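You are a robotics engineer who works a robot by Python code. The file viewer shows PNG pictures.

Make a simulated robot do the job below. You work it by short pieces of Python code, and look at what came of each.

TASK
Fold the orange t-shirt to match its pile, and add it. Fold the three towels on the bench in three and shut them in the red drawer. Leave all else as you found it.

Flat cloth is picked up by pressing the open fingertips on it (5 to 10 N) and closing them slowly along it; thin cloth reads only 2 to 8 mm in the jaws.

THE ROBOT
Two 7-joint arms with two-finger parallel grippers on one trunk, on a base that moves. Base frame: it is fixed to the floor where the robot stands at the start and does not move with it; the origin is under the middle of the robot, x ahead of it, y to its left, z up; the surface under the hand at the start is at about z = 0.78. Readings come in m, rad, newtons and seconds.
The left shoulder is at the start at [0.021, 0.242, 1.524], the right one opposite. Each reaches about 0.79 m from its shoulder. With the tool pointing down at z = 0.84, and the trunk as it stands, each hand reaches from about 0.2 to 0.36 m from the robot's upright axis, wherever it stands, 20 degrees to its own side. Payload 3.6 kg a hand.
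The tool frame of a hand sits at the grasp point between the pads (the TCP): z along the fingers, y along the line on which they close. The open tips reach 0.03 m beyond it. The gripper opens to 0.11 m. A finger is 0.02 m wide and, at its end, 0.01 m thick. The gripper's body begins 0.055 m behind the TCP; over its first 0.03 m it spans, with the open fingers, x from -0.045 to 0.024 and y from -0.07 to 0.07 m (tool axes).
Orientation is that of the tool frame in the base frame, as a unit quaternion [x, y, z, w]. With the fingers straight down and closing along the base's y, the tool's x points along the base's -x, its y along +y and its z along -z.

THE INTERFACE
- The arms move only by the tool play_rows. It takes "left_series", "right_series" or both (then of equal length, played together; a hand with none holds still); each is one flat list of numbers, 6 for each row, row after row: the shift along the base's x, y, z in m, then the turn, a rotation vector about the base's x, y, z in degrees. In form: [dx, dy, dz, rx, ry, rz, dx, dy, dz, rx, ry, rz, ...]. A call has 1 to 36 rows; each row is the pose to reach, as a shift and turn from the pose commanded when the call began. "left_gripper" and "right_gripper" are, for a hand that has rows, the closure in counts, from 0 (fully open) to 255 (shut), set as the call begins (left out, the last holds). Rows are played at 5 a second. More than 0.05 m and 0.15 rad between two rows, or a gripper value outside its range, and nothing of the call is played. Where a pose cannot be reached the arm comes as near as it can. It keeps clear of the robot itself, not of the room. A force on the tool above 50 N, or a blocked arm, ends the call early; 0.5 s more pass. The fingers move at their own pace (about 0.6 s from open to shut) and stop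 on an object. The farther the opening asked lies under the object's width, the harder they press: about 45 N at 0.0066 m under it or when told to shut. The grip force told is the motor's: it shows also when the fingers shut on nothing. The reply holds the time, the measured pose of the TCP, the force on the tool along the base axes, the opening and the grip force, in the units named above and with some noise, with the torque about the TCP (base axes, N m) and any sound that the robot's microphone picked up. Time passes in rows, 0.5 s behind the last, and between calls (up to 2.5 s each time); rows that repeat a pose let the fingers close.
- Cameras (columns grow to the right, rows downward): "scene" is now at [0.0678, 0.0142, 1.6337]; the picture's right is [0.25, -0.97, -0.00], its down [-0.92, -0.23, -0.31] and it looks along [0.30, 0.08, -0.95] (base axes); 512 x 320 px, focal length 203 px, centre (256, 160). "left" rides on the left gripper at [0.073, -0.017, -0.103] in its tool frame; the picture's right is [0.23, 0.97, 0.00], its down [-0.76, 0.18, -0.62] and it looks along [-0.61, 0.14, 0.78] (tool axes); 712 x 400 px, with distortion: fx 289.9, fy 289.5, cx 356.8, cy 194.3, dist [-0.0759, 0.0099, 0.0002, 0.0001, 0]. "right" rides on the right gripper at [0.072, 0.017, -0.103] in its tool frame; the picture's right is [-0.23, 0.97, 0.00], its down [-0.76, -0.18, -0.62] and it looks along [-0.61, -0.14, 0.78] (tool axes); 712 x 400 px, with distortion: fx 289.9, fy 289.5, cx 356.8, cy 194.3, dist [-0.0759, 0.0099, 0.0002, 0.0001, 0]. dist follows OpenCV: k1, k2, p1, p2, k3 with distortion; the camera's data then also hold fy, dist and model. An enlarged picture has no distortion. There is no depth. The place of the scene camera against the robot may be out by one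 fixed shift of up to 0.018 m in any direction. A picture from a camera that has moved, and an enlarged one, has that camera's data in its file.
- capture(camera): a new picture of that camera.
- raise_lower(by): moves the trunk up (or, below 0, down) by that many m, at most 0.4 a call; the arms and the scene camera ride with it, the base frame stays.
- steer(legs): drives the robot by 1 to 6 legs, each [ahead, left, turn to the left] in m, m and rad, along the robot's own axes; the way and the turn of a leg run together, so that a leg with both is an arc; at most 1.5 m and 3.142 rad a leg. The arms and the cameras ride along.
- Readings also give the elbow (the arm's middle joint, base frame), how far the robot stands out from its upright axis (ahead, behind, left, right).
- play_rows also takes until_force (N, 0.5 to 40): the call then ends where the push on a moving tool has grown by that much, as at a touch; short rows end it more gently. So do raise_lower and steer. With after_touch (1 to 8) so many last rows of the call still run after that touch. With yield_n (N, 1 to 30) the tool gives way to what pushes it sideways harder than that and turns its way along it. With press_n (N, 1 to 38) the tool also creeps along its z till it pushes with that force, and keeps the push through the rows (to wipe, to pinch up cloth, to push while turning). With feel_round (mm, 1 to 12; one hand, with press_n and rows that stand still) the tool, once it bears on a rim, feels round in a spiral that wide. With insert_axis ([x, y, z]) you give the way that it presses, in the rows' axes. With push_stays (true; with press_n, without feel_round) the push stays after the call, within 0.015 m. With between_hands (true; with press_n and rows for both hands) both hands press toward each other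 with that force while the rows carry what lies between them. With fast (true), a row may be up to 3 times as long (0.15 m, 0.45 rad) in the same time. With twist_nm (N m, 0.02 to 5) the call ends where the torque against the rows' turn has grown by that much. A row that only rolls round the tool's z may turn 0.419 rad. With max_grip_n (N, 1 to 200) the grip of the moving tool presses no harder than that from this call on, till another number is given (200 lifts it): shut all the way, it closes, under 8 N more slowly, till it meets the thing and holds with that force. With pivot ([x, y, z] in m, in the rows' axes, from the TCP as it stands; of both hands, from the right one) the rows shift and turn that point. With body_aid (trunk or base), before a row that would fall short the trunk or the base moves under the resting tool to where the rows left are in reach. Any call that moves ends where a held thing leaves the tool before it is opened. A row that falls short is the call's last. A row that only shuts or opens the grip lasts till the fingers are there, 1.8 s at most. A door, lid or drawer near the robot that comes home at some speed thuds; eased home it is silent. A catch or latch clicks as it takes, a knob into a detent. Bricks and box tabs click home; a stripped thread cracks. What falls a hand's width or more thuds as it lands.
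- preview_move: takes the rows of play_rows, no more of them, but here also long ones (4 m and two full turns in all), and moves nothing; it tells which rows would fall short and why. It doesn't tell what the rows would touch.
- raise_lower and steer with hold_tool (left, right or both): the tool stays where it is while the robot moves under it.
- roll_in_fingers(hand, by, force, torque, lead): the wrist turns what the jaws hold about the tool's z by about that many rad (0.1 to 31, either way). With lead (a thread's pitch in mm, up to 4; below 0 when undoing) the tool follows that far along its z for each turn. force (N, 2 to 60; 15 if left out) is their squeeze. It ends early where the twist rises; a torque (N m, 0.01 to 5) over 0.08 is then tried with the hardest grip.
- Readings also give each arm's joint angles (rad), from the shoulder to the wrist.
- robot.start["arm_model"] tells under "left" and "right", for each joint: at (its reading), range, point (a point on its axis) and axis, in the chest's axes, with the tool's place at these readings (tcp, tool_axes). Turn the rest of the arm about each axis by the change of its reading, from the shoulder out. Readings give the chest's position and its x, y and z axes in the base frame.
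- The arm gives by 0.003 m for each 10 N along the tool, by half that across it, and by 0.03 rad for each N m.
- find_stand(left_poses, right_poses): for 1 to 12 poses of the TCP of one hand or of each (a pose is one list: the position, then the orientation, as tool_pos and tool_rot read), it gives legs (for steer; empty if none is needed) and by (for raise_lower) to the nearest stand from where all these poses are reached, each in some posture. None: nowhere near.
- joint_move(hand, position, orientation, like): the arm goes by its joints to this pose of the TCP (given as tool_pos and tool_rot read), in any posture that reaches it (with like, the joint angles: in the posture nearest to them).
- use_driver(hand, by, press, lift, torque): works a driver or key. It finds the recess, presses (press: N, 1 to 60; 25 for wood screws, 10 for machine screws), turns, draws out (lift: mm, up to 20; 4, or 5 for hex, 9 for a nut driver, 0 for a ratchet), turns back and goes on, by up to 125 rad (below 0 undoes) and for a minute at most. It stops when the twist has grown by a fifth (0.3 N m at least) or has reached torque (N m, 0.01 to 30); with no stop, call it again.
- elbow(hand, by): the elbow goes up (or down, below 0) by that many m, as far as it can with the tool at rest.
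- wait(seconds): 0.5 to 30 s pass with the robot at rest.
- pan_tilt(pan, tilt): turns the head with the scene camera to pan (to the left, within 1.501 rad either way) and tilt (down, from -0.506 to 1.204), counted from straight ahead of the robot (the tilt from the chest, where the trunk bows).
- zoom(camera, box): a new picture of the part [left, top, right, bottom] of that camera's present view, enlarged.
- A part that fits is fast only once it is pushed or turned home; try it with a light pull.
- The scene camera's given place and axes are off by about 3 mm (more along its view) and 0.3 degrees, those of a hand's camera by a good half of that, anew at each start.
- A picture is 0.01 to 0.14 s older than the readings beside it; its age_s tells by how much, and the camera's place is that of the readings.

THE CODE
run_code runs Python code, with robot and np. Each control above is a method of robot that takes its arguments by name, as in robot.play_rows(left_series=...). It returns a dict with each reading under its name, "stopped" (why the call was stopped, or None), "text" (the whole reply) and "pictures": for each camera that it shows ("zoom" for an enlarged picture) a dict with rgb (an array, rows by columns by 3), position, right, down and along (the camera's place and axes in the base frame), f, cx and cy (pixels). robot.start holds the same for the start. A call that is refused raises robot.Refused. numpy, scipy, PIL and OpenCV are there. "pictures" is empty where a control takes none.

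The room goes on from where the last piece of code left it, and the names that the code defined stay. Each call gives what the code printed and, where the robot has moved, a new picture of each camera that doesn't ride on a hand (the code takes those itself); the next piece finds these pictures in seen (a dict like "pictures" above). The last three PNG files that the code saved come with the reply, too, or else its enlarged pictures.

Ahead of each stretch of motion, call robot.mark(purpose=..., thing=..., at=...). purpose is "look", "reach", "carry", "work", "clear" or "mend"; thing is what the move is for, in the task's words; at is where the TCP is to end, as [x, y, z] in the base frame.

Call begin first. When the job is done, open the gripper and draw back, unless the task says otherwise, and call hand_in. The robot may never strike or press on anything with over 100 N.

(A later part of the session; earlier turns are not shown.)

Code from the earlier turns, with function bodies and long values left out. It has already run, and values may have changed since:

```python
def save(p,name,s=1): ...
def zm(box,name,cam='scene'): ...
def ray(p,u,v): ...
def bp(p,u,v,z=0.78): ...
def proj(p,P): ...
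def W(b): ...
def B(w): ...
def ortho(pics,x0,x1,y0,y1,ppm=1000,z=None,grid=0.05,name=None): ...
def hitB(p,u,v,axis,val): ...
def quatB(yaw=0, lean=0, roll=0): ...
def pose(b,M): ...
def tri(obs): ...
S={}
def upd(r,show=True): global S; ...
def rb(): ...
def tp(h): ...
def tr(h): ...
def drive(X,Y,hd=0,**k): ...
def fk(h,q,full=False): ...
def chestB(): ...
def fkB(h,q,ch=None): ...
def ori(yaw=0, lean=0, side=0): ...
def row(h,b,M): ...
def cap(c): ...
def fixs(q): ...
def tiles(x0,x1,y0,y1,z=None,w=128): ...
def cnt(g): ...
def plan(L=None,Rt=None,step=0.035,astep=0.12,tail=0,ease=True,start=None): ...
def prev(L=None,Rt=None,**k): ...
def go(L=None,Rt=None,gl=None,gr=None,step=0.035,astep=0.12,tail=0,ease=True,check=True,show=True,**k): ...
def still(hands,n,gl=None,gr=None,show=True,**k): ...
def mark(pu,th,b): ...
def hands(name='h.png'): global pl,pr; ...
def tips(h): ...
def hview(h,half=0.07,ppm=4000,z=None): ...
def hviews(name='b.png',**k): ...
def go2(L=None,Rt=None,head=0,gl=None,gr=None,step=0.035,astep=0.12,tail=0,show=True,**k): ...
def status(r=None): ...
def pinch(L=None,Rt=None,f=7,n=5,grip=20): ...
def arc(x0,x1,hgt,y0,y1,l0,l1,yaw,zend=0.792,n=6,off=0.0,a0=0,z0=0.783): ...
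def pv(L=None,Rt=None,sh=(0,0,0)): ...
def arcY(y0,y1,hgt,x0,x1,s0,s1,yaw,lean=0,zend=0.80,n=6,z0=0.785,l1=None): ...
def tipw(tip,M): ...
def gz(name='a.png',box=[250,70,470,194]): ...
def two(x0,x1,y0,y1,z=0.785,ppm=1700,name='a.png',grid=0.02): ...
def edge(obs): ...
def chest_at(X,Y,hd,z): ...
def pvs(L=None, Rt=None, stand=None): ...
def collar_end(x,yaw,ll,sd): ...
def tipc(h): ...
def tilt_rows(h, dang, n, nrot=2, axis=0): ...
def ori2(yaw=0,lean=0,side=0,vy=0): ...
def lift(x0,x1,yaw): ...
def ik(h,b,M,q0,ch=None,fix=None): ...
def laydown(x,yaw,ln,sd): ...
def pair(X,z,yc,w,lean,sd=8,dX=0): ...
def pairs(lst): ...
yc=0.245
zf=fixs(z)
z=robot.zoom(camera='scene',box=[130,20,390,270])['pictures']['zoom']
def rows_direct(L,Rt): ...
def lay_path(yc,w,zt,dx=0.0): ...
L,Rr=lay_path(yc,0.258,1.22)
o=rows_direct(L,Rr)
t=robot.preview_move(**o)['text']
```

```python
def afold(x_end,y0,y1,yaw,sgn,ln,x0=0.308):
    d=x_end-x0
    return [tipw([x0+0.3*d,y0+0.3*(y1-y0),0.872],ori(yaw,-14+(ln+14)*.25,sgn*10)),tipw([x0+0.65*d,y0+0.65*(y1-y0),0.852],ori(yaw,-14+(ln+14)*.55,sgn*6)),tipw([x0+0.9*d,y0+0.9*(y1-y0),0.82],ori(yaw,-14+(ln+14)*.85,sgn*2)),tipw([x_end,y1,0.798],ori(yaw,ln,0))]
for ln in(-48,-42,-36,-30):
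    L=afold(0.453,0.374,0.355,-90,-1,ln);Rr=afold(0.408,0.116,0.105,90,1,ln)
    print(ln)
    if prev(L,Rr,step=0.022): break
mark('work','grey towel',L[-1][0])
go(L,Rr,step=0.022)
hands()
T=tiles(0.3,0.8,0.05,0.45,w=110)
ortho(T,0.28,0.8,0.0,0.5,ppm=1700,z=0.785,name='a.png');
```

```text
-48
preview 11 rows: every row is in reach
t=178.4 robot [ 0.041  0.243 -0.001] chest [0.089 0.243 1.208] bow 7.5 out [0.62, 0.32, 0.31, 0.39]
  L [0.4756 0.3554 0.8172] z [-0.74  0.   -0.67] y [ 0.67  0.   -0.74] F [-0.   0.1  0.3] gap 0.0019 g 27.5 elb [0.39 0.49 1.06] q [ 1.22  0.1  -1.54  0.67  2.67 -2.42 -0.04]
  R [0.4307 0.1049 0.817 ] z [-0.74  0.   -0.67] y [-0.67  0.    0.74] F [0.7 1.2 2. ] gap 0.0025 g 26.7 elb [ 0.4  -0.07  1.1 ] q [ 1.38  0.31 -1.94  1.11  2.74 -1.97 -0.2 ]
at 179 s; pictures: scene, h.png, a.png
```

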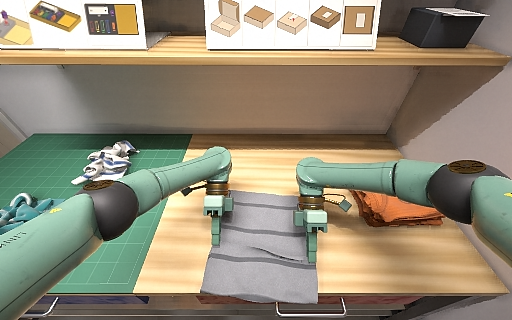

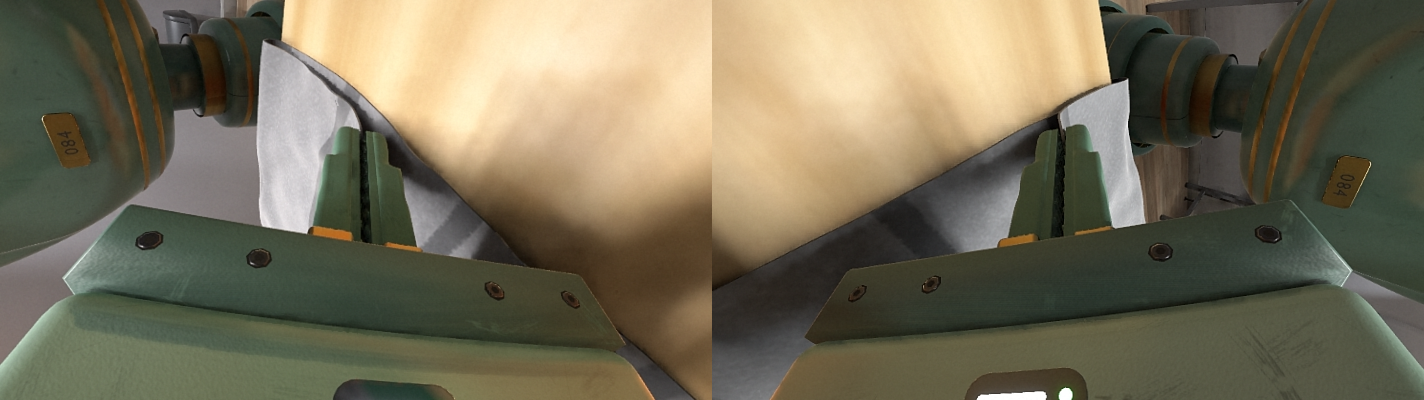

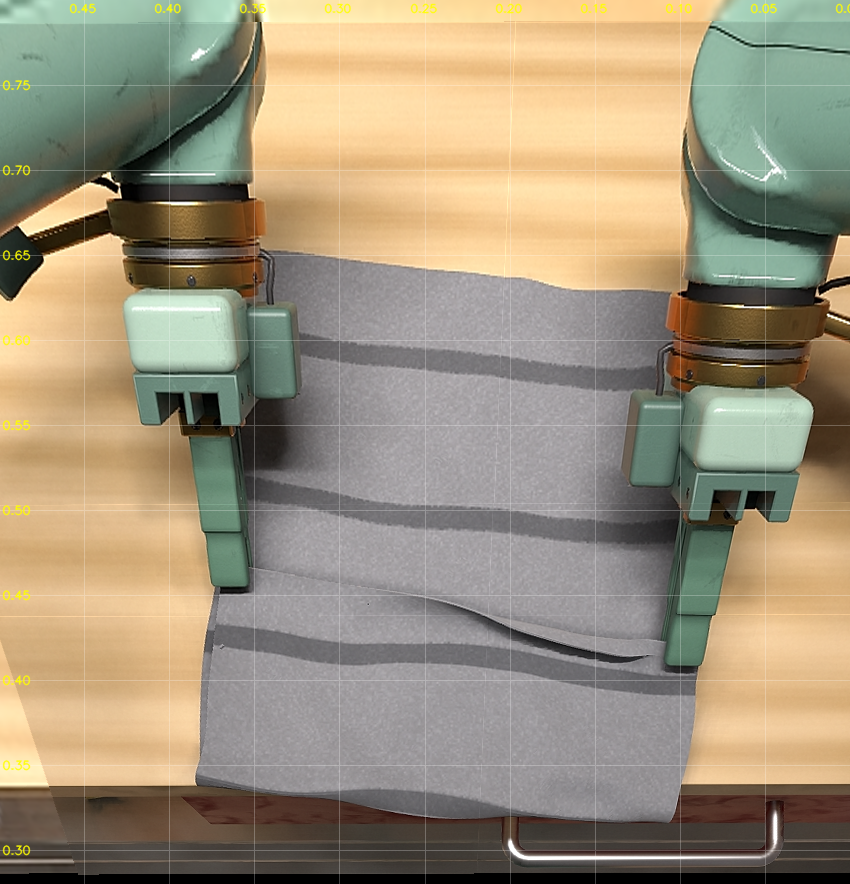

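```python
go([tipw([0.475,0.353,0.800],ori(-90,-48))],[tipw([0.431,0.103,0.800],ori(90,-48))],show=False)
mark('reach','grey towel',[0.637,0.33,0.82])
L=[tipw([0.505,0.35,0.825],ori(-90,-44)),tipw([0.58,0.338,0.85],ori2(-90,-15,0,-3)),tipw([0.636,0.33,0.825],ori2(-90,0,0,-5))]
Rr=[tipw([0.461,0.10,0.825],ori(90,-44)),tipw([0.55,0.088,0.85],ori2(90,-15,0,-2)),tipw([0.613,0.08,0.825],ori2(90,0,0,-3))]
if prev(L,Rr):
    go2(L,Rr,head=2,gl=0.03,gr=0.03,step=0.03)
    hviews(z=0.783)
    T=tiles(0.3,0.8,0.05,0.45,w=110)
    ortho(T,0.28,0.8,0.0,0.5,ppm=1700,z=0.785,name='a.png');
```

```text
preview 10 rows: left hand would fall short: row 1, 2 (row 1: the arm is stretched; short by 0.009 m and 0.017 rad; another posture of the arm reaches the last pose; with body_aid the robot looks for a place from which the rows are in reach)
at 180 s; pictures: scene
```

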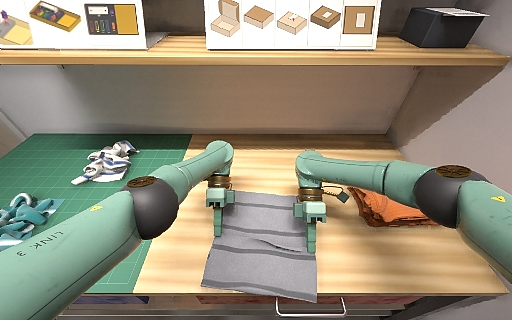

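```python
L=[tipw([0.497,0.35,0.822],ori(-90,-37)),tipw([0.57,0.338,0.85],ori2(-90,-10,0,-3)),tipw([0.636,0.33,0.825],ori2(-90,0,0,-5))]
Rr=[tipw([0.457,0.10,0.824],ori(90,-40)),tipw([0.54,0.088,0.85],ori2(90,-12,0,-2)),tipw([0.613,0.08,0.825],ori2(90,0,0,-3))]
if prev(L,Rr,step=0.03):
    go2(L,Rr,head=2,gl=0.03,gr=0.03,step=0.03)
    hviews(z=0.783)
    T=tiles(0.3,0.8,0.05,0.45,w=110)
    ortho(T,0.28,0.8,0.0,0.5,ppm=1700,z=0.785,name='a.png');
```

```text
preview 10 rows: every row is in reach
t=183.1 robot [ 0.041  0.243 -0.001] chest [0.089 0.243 1.208] bow 7.4 out [0.65, 0.32, 0.32, 0.41]
  L [0.6361 0.3307 0.8542] z [-0. -0. -1.] y [ 1.   -0.09 -0.  ] F [-0.3  0.5  0. ] gap 0.0298 g 0.1 elb [0.4  0.49 1.09] q [ 1.28  0.1  -1.26  0.82  1.65 -1.77 -0.43]
  R [0.6127 0.0795 0.8551] z [-0.   -0.01 -1.  ] y [-1.    0.06  0.  ] F [ 0.2 -0.1 -0.3] gap 0.0304 g 0.1 elb [ 0.4  -0.09  1.13] q [ 1.44  0.4  -1.67  1.15  1.88 -1.55 -0.27]
at 183 s; pictures: scene, b.png, a.png
```

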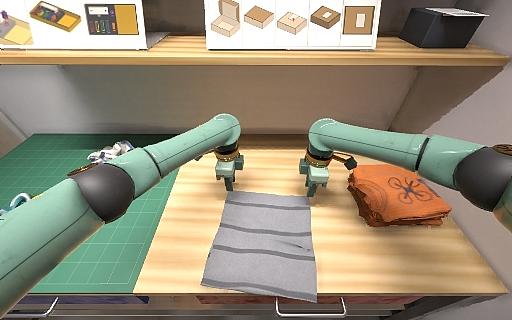

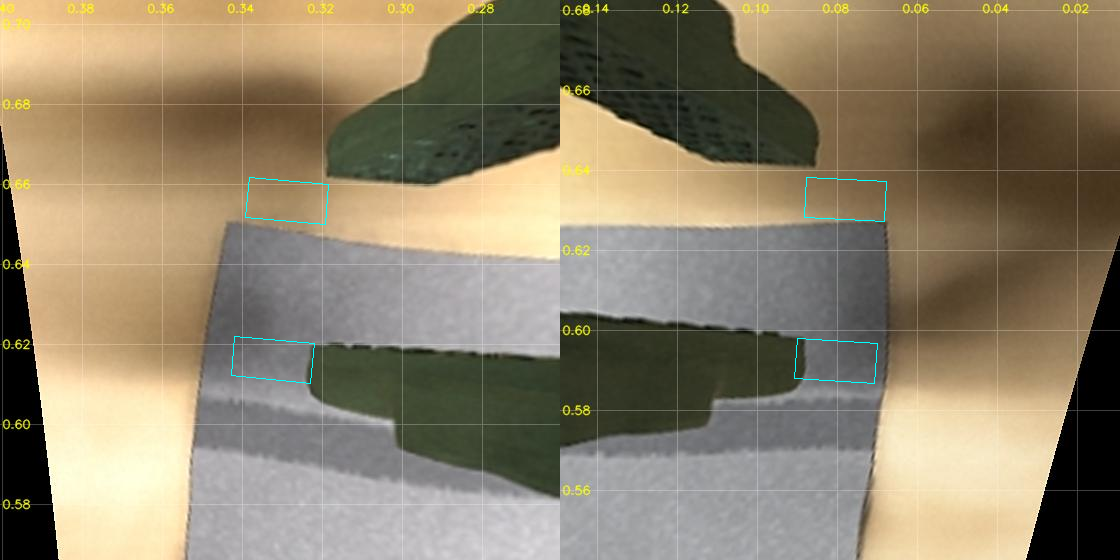

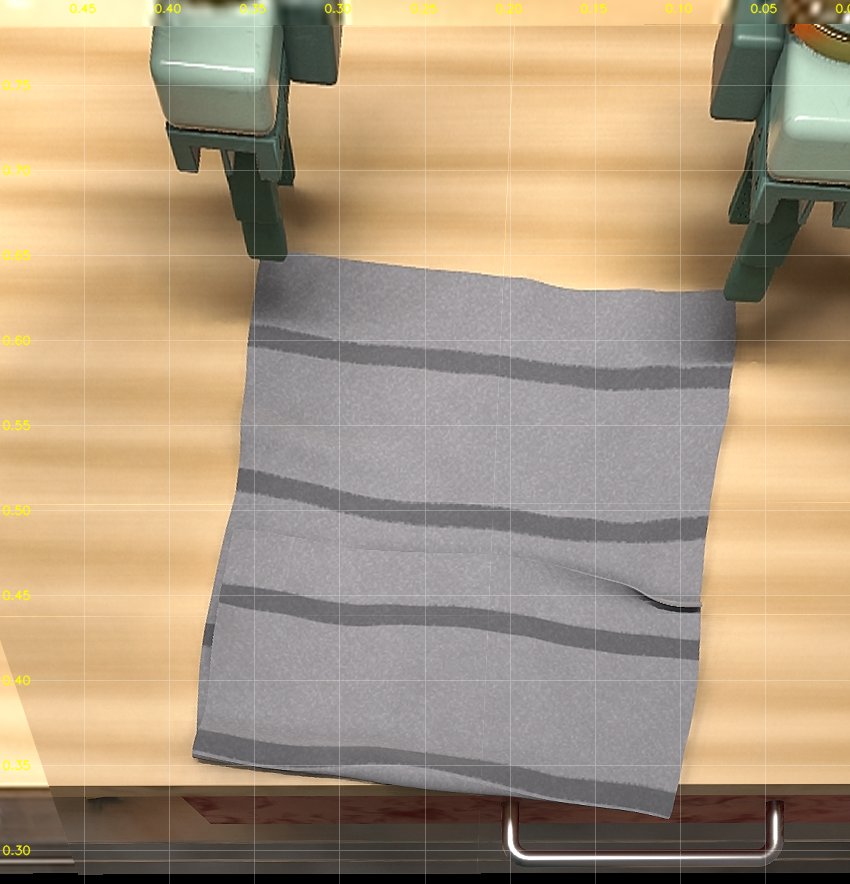

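```python
pinch([tipw([0.637,0.331,0.786],ori2(-90,0,0,-6))],[tipw([0.6145,0.078,0.786],ori2(90,0,0,-1))],n=4,grip=25)
gz()
T=tiles(0.3,0.8,0.05,0.45,w=110)
ortho(T,0.28,0.8,0.0,0.5,ppm=1700,z=0.785,name='b.png');
```

```text
pressed [(array([0.6376, 0.3304, 0.8125]), [1.4, 0.8, 7.6]), (array([0.6147, 0.0776, 0.812 ]), [0.3, -1.3, 7.6])]
t=188.2 robot [ 0.041  0.243 -0.001] chest [0.088 0.243 1.208] bow 7.4 out [0.65, 0.32, 0.3, 0.39]
  L [0.6372 0.3298 0.8126] z [ 0.  0. -1.] y [ 0.99 -0.1   0.  ] F [-0.  -0.3  6.3] gap 0.0019 g 23.9 elb [0.39 0.47 1.07] q [ 1.24  0.03 -1.27  0.65  1.56 -1.63 -0.59]
  R [0.6142 0.0782 0.8121] z [-0.  0. -1.] y [-1.    0.02  0.  ] F [-0.9  0.1  7.3] gap 0.0025 g 28.0 elb [ 0.39 -0.08  1.1 ] q [ 1.35  0.35 -1.65  1.02  1.81 -1.47 -0.41]
at 188 s; pictures: scene, a.png, b.png
```

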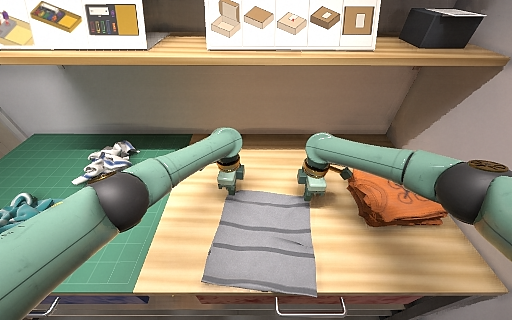

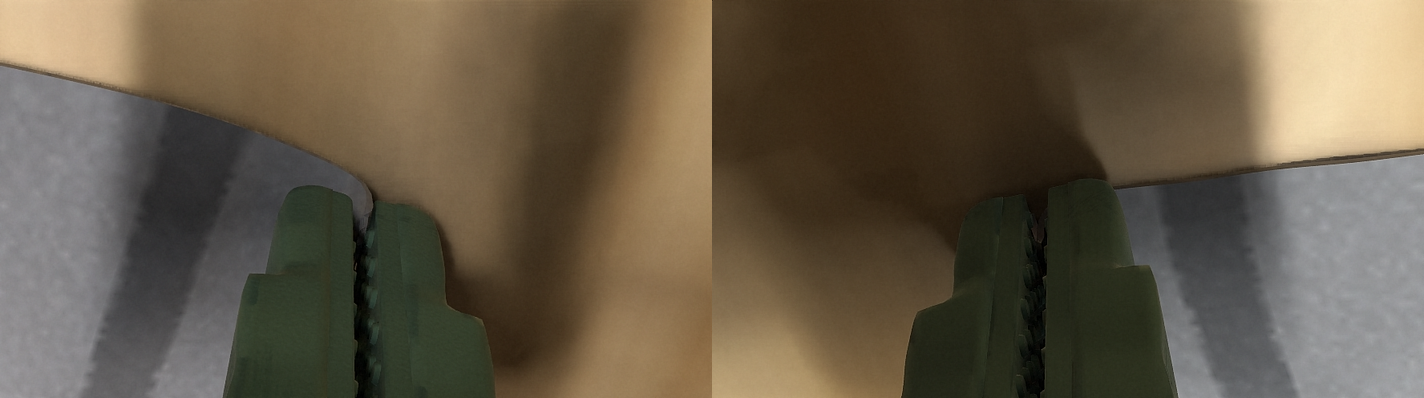

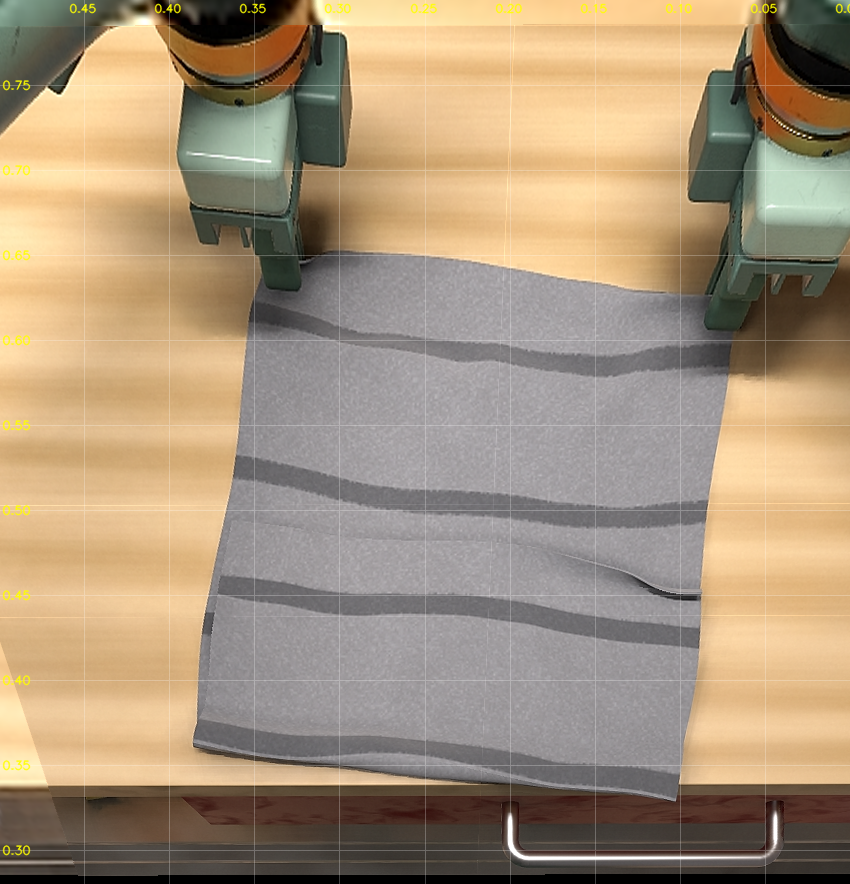

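```python
def bfold(p1,yaw,sgn,ln,sd,hgt=0.075,vy=0,h=None):
    p0=tipc(h);out=[]
    for a in (25,60,95,125,155,180):
        f=a/180;s=(1-np.cos(np.radians(a)))/2
        tip=p0+(np.array(p1)-p0)*s+[0,0,hgt*np.sin(np.radians(a))]
        out.append(tipw(tip,ori2(yaw,ln*f,sgn*sd*f,vy)))
    return out
for ln,sd in((48,10),(45,20),(40,20),(35,25),(30,20)):
    L=bfold([0.388,0.367,0.801],-90,-1,ln,sd,vy=-5,h='left');Rr=bfold([0.358,0.113,0.801],90,1,ln,sd,vy=-3,h='right')
    print(ln,sd)
    if prev(L,Rr,step=0.024): break
mark('work','grey towel',L[-1][0])
go(L,Rr,step=0.024)
hands()
T=tiles(0.3,0.8,0.05,0.45,w=110)
ortho(T,0.28,0.7,0.0,0.5,ppm=1700,z=0.79,name='a.png');
```

```text
48 10
preview 16 rows: every row is in reach
t=191.9 robot [ 0.041  0.243 -0.001] chest [0.089 0.243 1.208] bow 7.4 out [0.35, 0.32, 0.52, 0.5]
  L [0.3657 0.3741 0.8178] z [ 0.71 -0.24 -0.66] y [ 0.67 -0.06  0.74] F [-0.4 -2.6 -0.1] gap 0.0019 g 23.3 elb [0.21 0.7  1.01] q [ 0.62  0.86 -1.63  2.31  0.02 -1.46  0.45]
  R [0.3346 0.1095 0.8188] z [ 0.74  0.14 -0.65] y [-0.66  0.04 -0.75] F [ 1.  -1.2  0.6] gap 0.0022 g 28.2 elb [ 0.29 -0.18  1.02] q [ 0.96  0.7  -2.13  2.34  0.21 -1.95  1.06]
at 192 s; pictures: scene, h.png, a.png
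```

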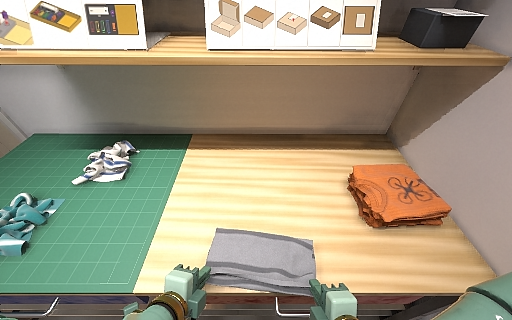

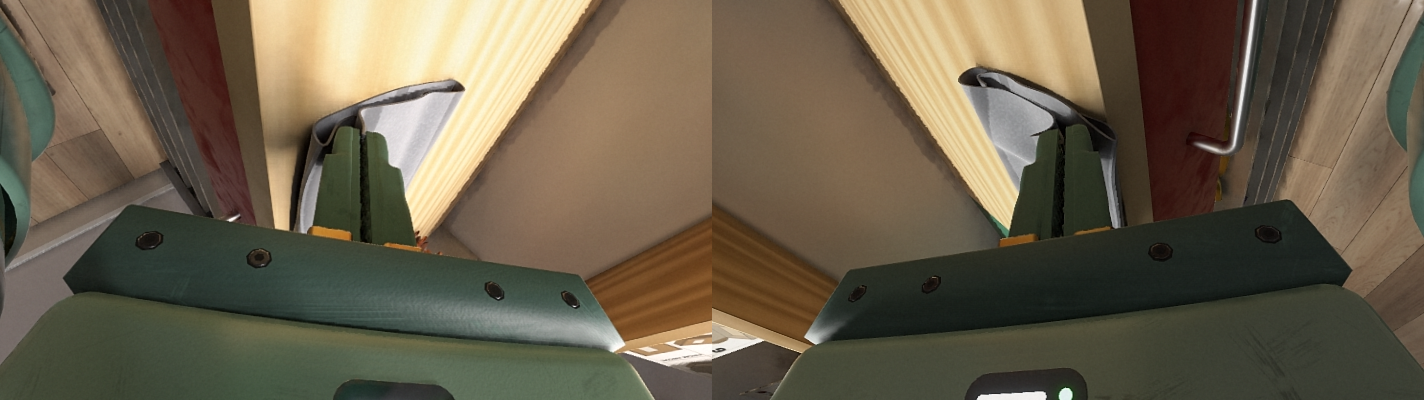

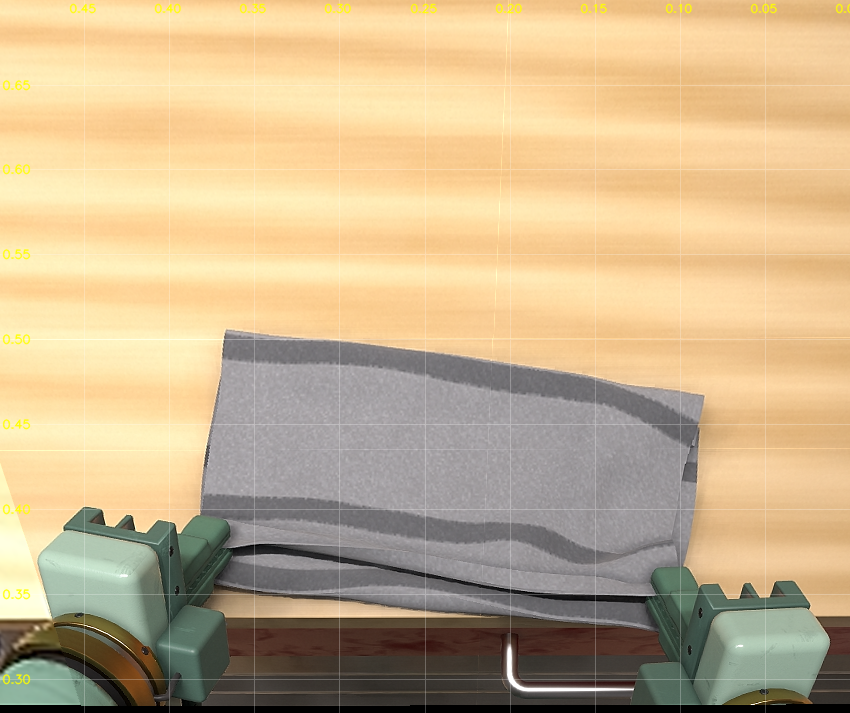

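```python
go([tipw([0.385,0.367,0.802],tr('left'))],[tipw([0.346,0.111,0.802],tr('right'))],show=False)
mark('clear','grey towel',[0.40,0.34,0.90])
L=[tipw([0.362,0.372,0.825],ori2(-90,38,-10,-5)),tipw([0.39,0.36,0.875],ori2(-90,10,-5,-2))]
Rr=[tipw([0.326,0.107,0.825],ori2(90,36,10,-3)),tipw([0.38,0.14,0.875],ori2(90,10,5,0))]
if prev(L,Rr,step=0.03):
    go2(L,Rr,head=2,gl=0.022,gr=0.022,step=0.03)
    hands()
    T=tiles(0.3,0.8,0.05,0.45,w=110)
    ortho(T,0.28,0.7,0.0,0.5,ppm=1700,z=0.79,name='a.png');
```

```text
preview 8 rows: right hand would fall short: row 3, 4, 5, 6, 7, 8 (row 3: joint 4 at its end (1 is at the shoulder); short by 0.013 m and 0.087 rad; another posture of the arm reaches the last pose; with body_aid the robot looks for a place from which the rows are in reach)
at 193 s; pictures: scene
```

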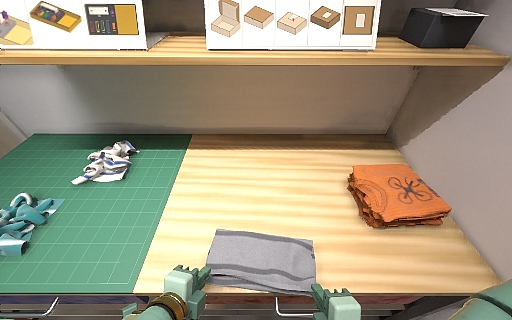

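```python
def release_near(cands=((34,14,0.02),(30,16,0.018),(26,18,0.016),(22,20,0.015)),gl=0.022):
    a=tipc('left');b=tipc('right')
    for ln,sd,d in cands:
        L=[tipw(a+[-d,0.003,0.018],ori2(-90,ln,-sd,-3)),tipw([max(a[0],0.385),a[1],0.865],ori2(-90,0,-8,0))]
        Rr=[tipw(b+[-d,-0.003,0.018],ori2(90,ln,sd,0)),tipw([max(b[0],0.385),b[1]+0.02,0.865],ori2(90,0,8,0))]
        print(ln,sd,d)
        if prev(L,Rr,step=0.03):
            go2(L,Rr,head=2,gl=gl,gr=gl,step=0.03);return True
if release_near():
    hands()
    T=tiles(0.3,0.8,0.05,0.45,w=110)
    ortho(T,0.28,0.7,0.0,0.5,ppm=1700,z=0.79,name='a.png');
```

```text
34 14 0.02
preview 9 rows: right hand would fall short: row 3, 4, 5, 6, 7 (row 3: joint 4 at its end (1 is at the shoulder); short by 0.006 m and 0.052 rad; another posture of the arm reaches the last pose; with body_aid the robot looks for a place from which the rows are in reach)
30 16 0.018
preview 9 rows: right hand would fall short: row 4, 5, 6 (row 4: joint 4 at its end (1 is at the shoulder); short by 0.01 m and 0.105 rad; another posture of the arm reaches the last pose; with body_aid the robot looks for a place from which the rows are in reach)
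26 18 0.016
preview 10 rows: right hand would fall short: row 5 (row 5: joint 4 at its end (1 is at the shoulder); short by 0.008 m and 0.087 rad; another posture of the arm reaches the last pose; with body_aid the robot looks for a place from which the rows are in reach)
22 20 0.015
preview 10 rows: every row is in reach
t=197.0 robot [ 0.041  0.243 -0.001] chest [0.089 0.243 1.208] bow 7.4 out [0.41, 0.32, 0.5, 0.48]
  L [0.3864 0.3712 0.8945] z [-0.   -0.13 -0.99] y [ 1. -0.  0.] F [0.3 0.7 0.2] gap 0.022 g 0.1 elb [0.33 0.68 1.1 ] q [ 1.25  0.77 -1.54  2.23  1.68 -1.7   0.41]
  R [0.3859 0.1253 0.8938] z [ 0.    0.13 -0.99] y [-1.  0. -0.] F [ 0.4 -0.4  0.2] gap 0.0223 g 0.0 elb [ 0.37 -0.16  1.2 ] q [ 1.72  0.64 -2.06  2.22  1.62 -1.24  0.41]
at 197 s; pictures: scene, h.png, a.png
```

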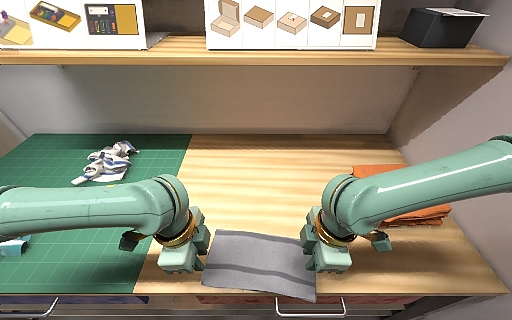

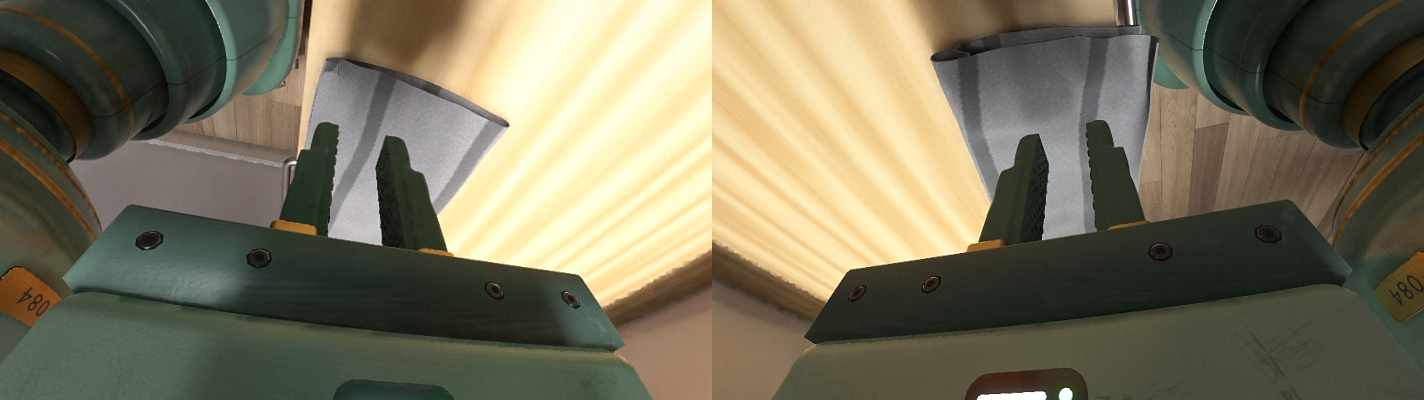

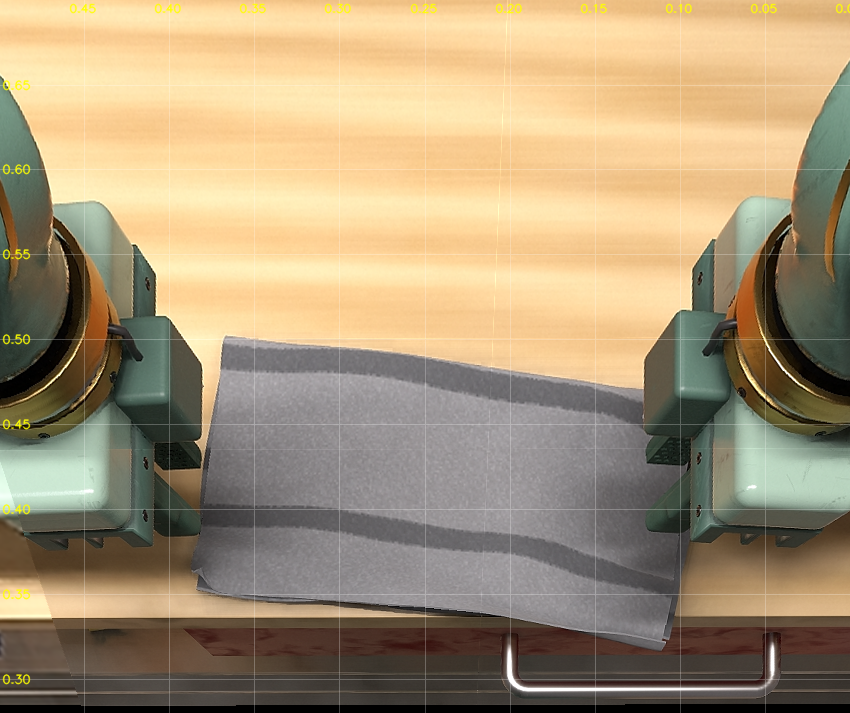

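```python
mark('reach','teal towel',[0.435,1.045,0.82])
drive(0.055,0.965,0)
hands()
za=robot.zoom(camera='left',box=[330,20,630,188])['pictures']['zoom'];save(za,'a.png',1.5)
T=tiles(0.38,0.66,0.84,1.1,w=90)
ortho(T,0.37,0.66,0.82,1.11,ppm=3000,z=0.785,grid=0.02,name='b.png');
```

```text
t=201.3 robot [0.05  0.966 0.007] chest [0.099 0.968 1.208] bow 7.4 out [0.41, 0.32, 0.5, 0.48]
  L [0.3958 1.0983 0.8945] z [ 0.01 -0.14 -0.99] y [1. 0. 0.] F [-0.   0.4 -0.5] gap 0.022 g 0.2 elb [0.34 1.41 1.1 ] q [ 1.25  0.77 -1.53  2.23  1.68 -1.7   0.41]
  R [0.3957 0.8525 0.8943] z [-0.    0.13 -0.99] y [-1.   -0.01 -0.  ] F [ 0.4 -0.5  0.5] gap 0.0223 g 0.2 elb [0.39 0.56 1.2 ] q [ 1.72  0.64 -2.06  2.23  1.61 -1.24  0.42]
at 201 s; pictures: scene, h.png, a.png, b.png
```

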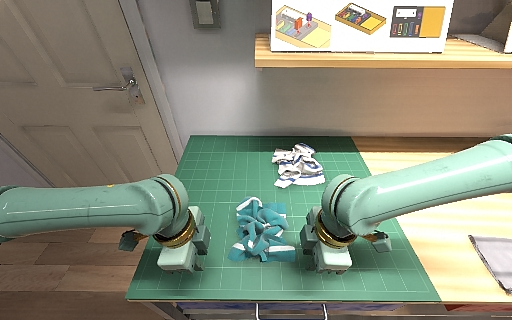

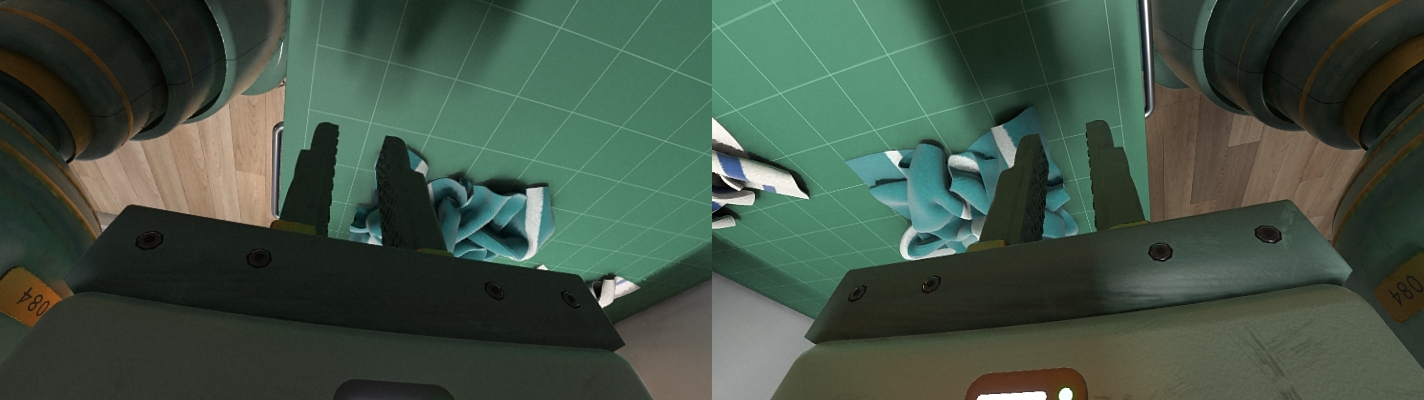

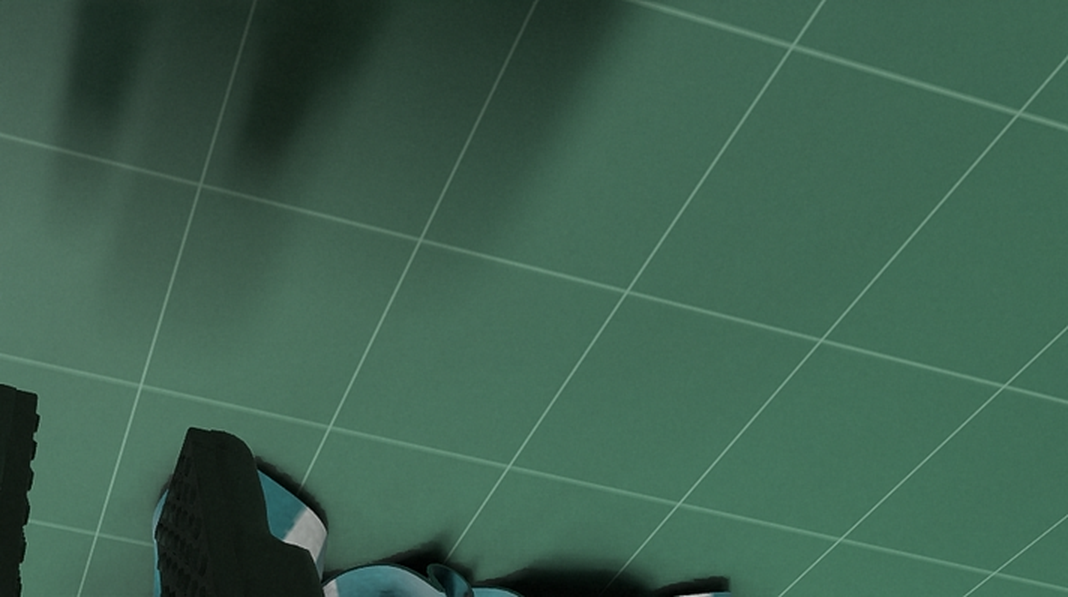

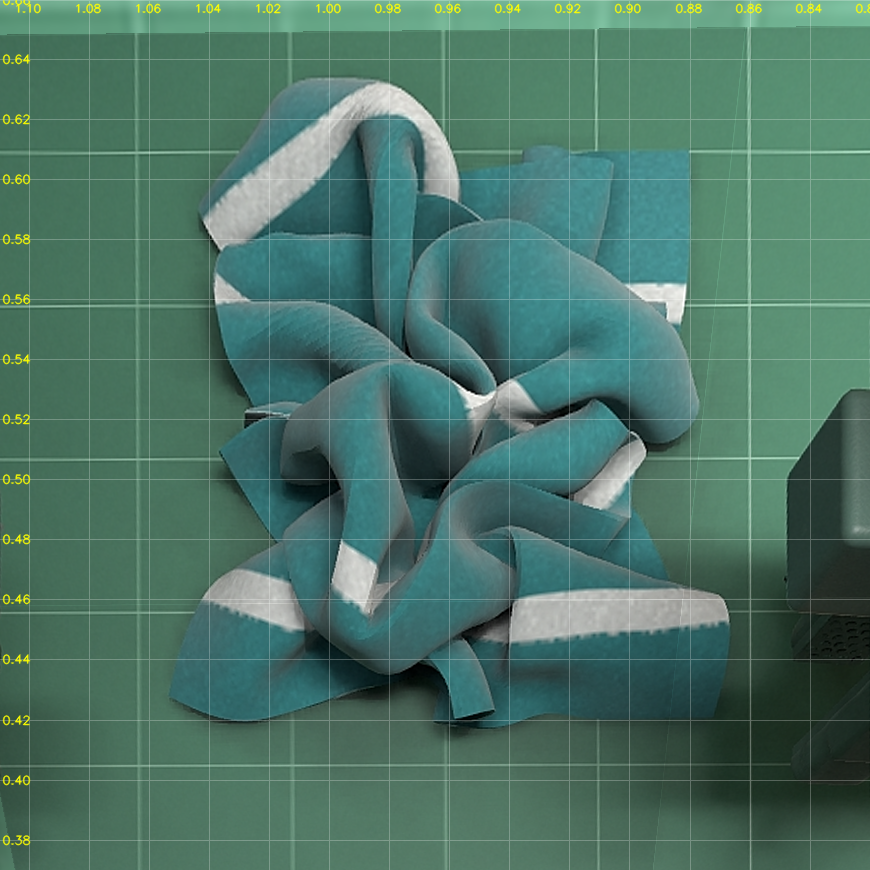

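```python
go([tipw([0.433,1.038,0.828],ori(-90,0,-2))],[tipw([0.433,0.883,0.828],ori(90,0,2))],gl=0.03,gr=0.03)
hviews(z=0.785)
```

```text
t=202.7 robot [0.05  0.965 0.007] chest [0.099 0.967 1.208] bow 7.4 out [0.44, 0.32, 0.42, 0.42]
  L [0.4331 1.0377 0.8587] z [ 0.   -0.03 -1.  ] y [ 1. -0.  0.] F [-0.1  0.1 -0.1] gap 0.0298 g 0.1 elb [0.38 1.33 1.08] q [ 1.26  0.47 -1.6   1.93  1.68 -1.77  0.45]
  R [0.4329 0.881  0.858 ] z [-0.    0.04 -1.  ] y [-1. -0.  0.] F [ 0.6 -0.7  0.3] gap 0.0304 g 0.1 elb [0.41 0.62 1.18] q [ 1.66  0.44 -2.06  1.97  1.67 -1.27  0.38]
at 203 s; pictures: scene, b.png
```

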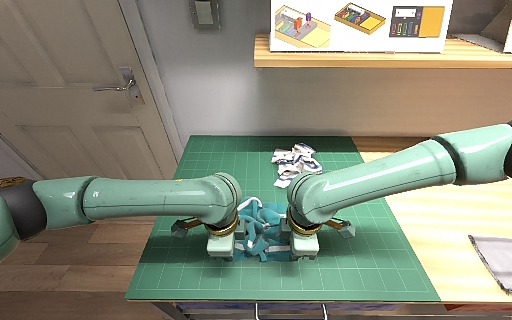

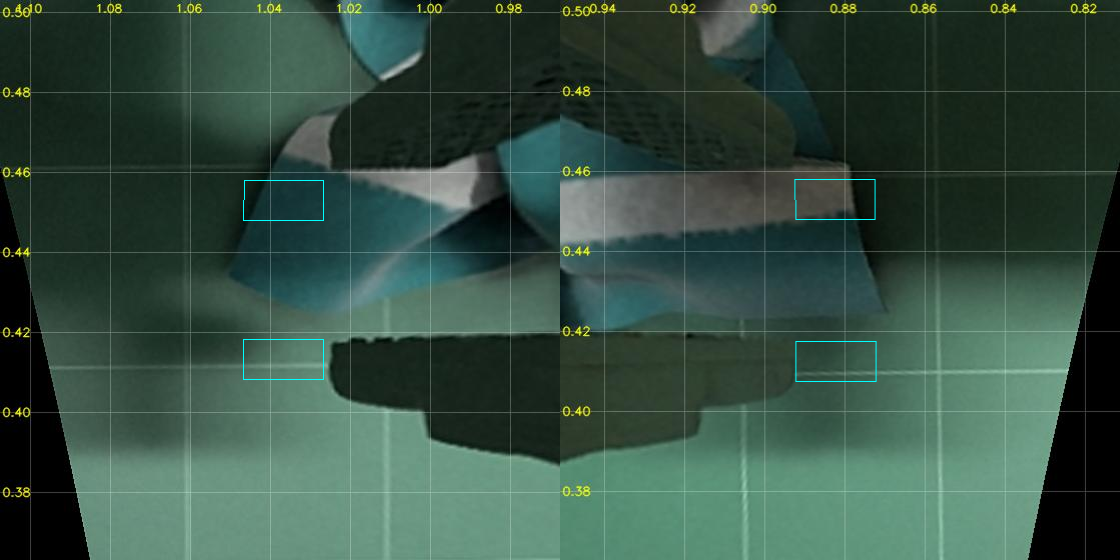

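```python
pinch([tipw([0.440,1.035,0.789],ori2(-90,0,-2,-8))],[tipw([0.429,0.883,0.789],ori(90,0,2))],n=5,grip=25)
gz()
```

```text
pressed [(array([0.4398, 1.0354, 0.813 ]), [-0.8, 1.5, 6.5]), (array([0.4296, 0.8829, 0.8118]), [0.3, -1.7, 7.7])]
t=208.1 robot [0.05  0.965 0.007] chest [0.099 0.966 1.208] bow 7.4 out [0.45, 0.32, 0.41, 0.41]
  L [0.4413 1.0354 0.8128] z [-0.   -0.04 -1.  ] y [ 0.99 -0.13  0.  ] F [2.7 0.7 6. ] gap 0.0077 g 22.5 elb [0.37 1.32 1.05] q [ 1.17  0.44 -1.6   1.81  1.56 -1.68  0.2 ]
  R [0.4315 0.8829 0.8117] z [ 0.01  0.03 -1.  ] y [-1.    0.   -0.01] F [ 2.5 -1.3  6.9] gap 0.0022 g 27.9 elb [0.41 0.63 1.15] q [ 1.55  0.41 -2.09  1.88  1.55 -1.23  0.39]
at 208 s; pictures: scene, a.png
```

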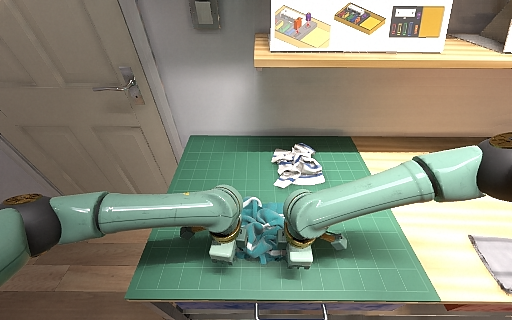

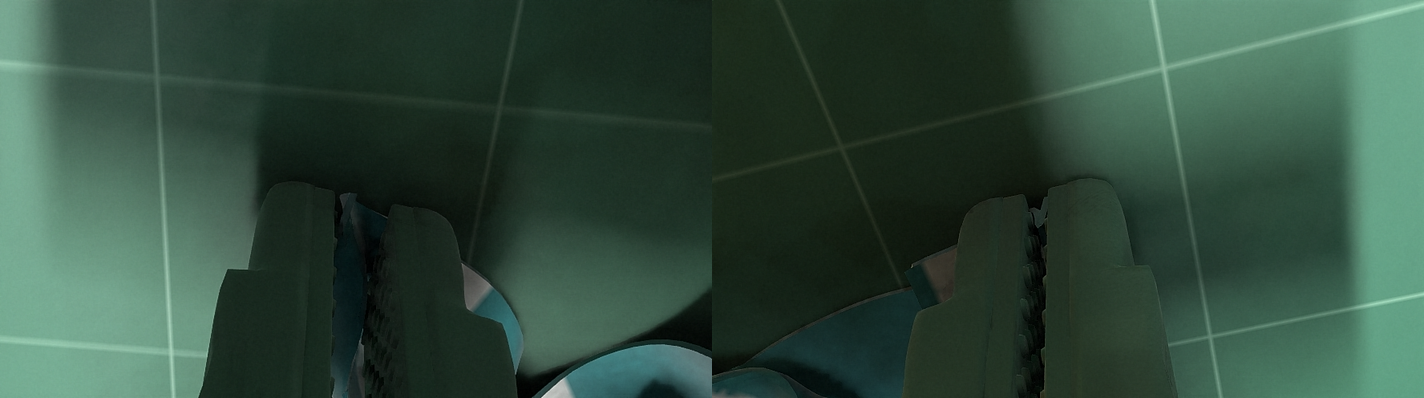

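```python
mark('carry','teal towel',[0.54,1.08,1.28])
yc=0.96
L,Rr=pairs([(0.445,0.82,yc,0.165,0,2),(0.49,0.98,yc,0.20,22,5),(0.545,1.17,yc,0.225,48,10),(0.565,1.265,yc,0.235,60,10)])
go(L,Rr,step=0.035,tail=3)
hands()
z=robot.zoom(camera='scene',box=[130,20,390,270])['pictures']['zoom'];save(z,'a.png',2.5)
```

```text
t=212.0 robot [0.05  0.965 0.007] chest [0.099 0.967 1.208] bow 7.4 out [0.52, 0.32, 0.49, 0.51]
  L [0.5377 1.0829 1.277 ] z [ 0.85 -0.17 -0.5 ] y [ 0.5  -0.01  0.86] F [ 0.   0.3 -0.5] gap 0.0025 g 26.7 elb [0.36 1.39 1.27] q [ 1.92  0.68 -1.18  2.21  1.65 -1.96  0.4 ]
  R [0.5375 0.8366 1.2766] z [ 0.85  0.17 -0.5 ] y [-0.5  -0.   -0.86] F [ 0.3 -4.4  0.4] gap 0.0022 g 28.0 elb [0.31 0.52 1.36] q [ 2.4   0.8  -1.71  2.24  1.59 -1.5   0.35]
at 212 s; pictures: scene, h.png, a.png
```

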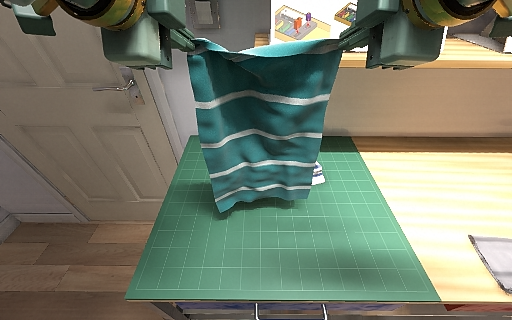

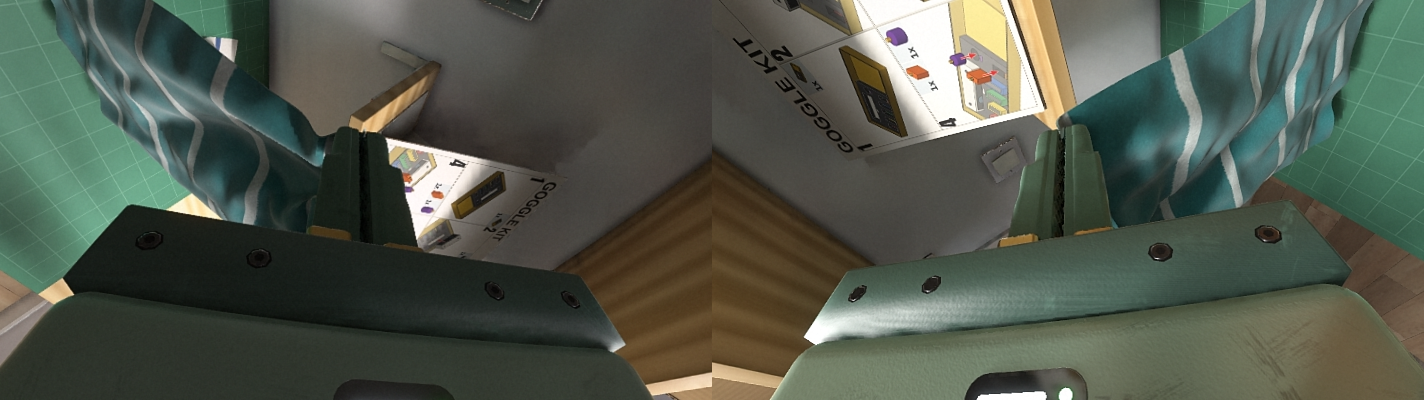

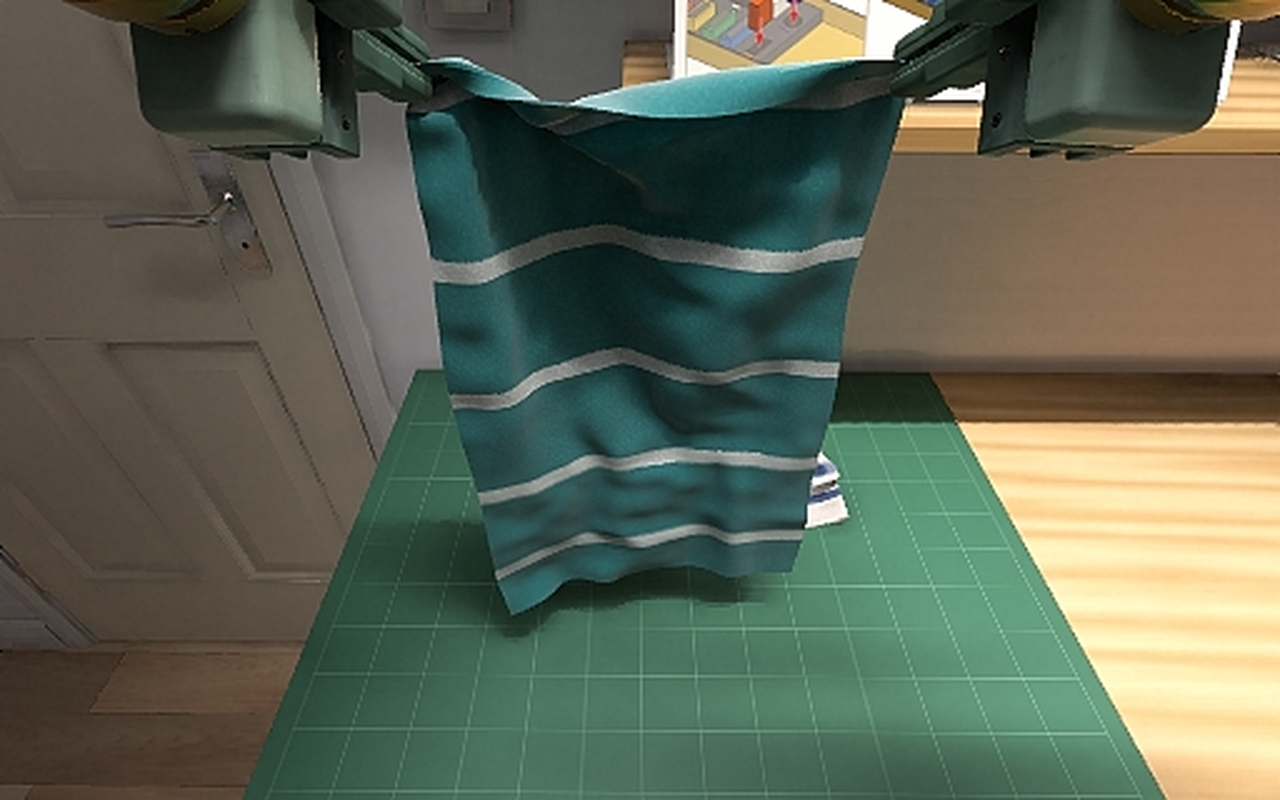

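```python
drive(0.043,0.555,0)
yc=0.555
f0=B(S['left_wrist_force'])[1]
L,Rr=pairs([(0.565,1.255,yc,0.256,60,10)])
go(L,Rr,step=0.01,tail=2)
print('tension',f0-B(S['left_wrist_force'])[1])
z=robot.zoom(camera='scene',box=[130,20,390,270])['pictures']['zoom'];save(z,'a.png',2)
```

```text
t=217.5 robot [0.047 0.557 0.005] chest [0.093 0.558 1.208] bow 7.4 out [0.52, 0.32, 0.49, 0.51]
  L [0.5323 0.6758 1.277 ] z [ 0.85 -0.17 -0.5 ] y [ 0.5  -0.01  0.86] F [ 0.   0.7 -0.9] gap 0.0025 g 26.5 elb [0.36 0.98 1.27] q [ 1.92  0.68 -1.18  2.21  1.65 -1.96  0.4 ]
  R [0.5323 0.4299 1.2771] z [ 0.85  0.17 -0.5 ] y [-0.5  -0.   -0.86] F [ 0.3 -4.8  0.7] gap 0.0022 g 28.3 elb [0.3  0.12 1.36] q [ 2.4   0.8  -1.71  2.24  1.59 -1.5   0.35]
t=218.8 robot [0.047 0.557 0.005] chest [0.094 0.558 1.208] bow 7.4 out [0.52, 0.32, 0.5, 0.52]
  L [0.5392 0.6864 1.2696] z [ 0.85 -0.18 -0.49] y [0.5  0.   0.87] F [-0.1 -4.5 -0.3] gap 0.0025 g 26.5 elb [0.35 0.99 1.26] q [ 1.87  0.73 -1.16  2.22  1.6  -1.92  0.34]
  R [0.5393 0.4228 1.2693] z [ 0.85  0.18 -0.49] y [-0.5  -0.   -0.87] F [0.4 0.3 0.7] gap 0.0022 g 28.3 elb [0.3  0.11 1.35] q [ 2.37  0.82 -1.71  2.24  1.54 -1.48  0.34]
tension 5.191741004132404
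at 219 s; pictures: scene, a.png
```

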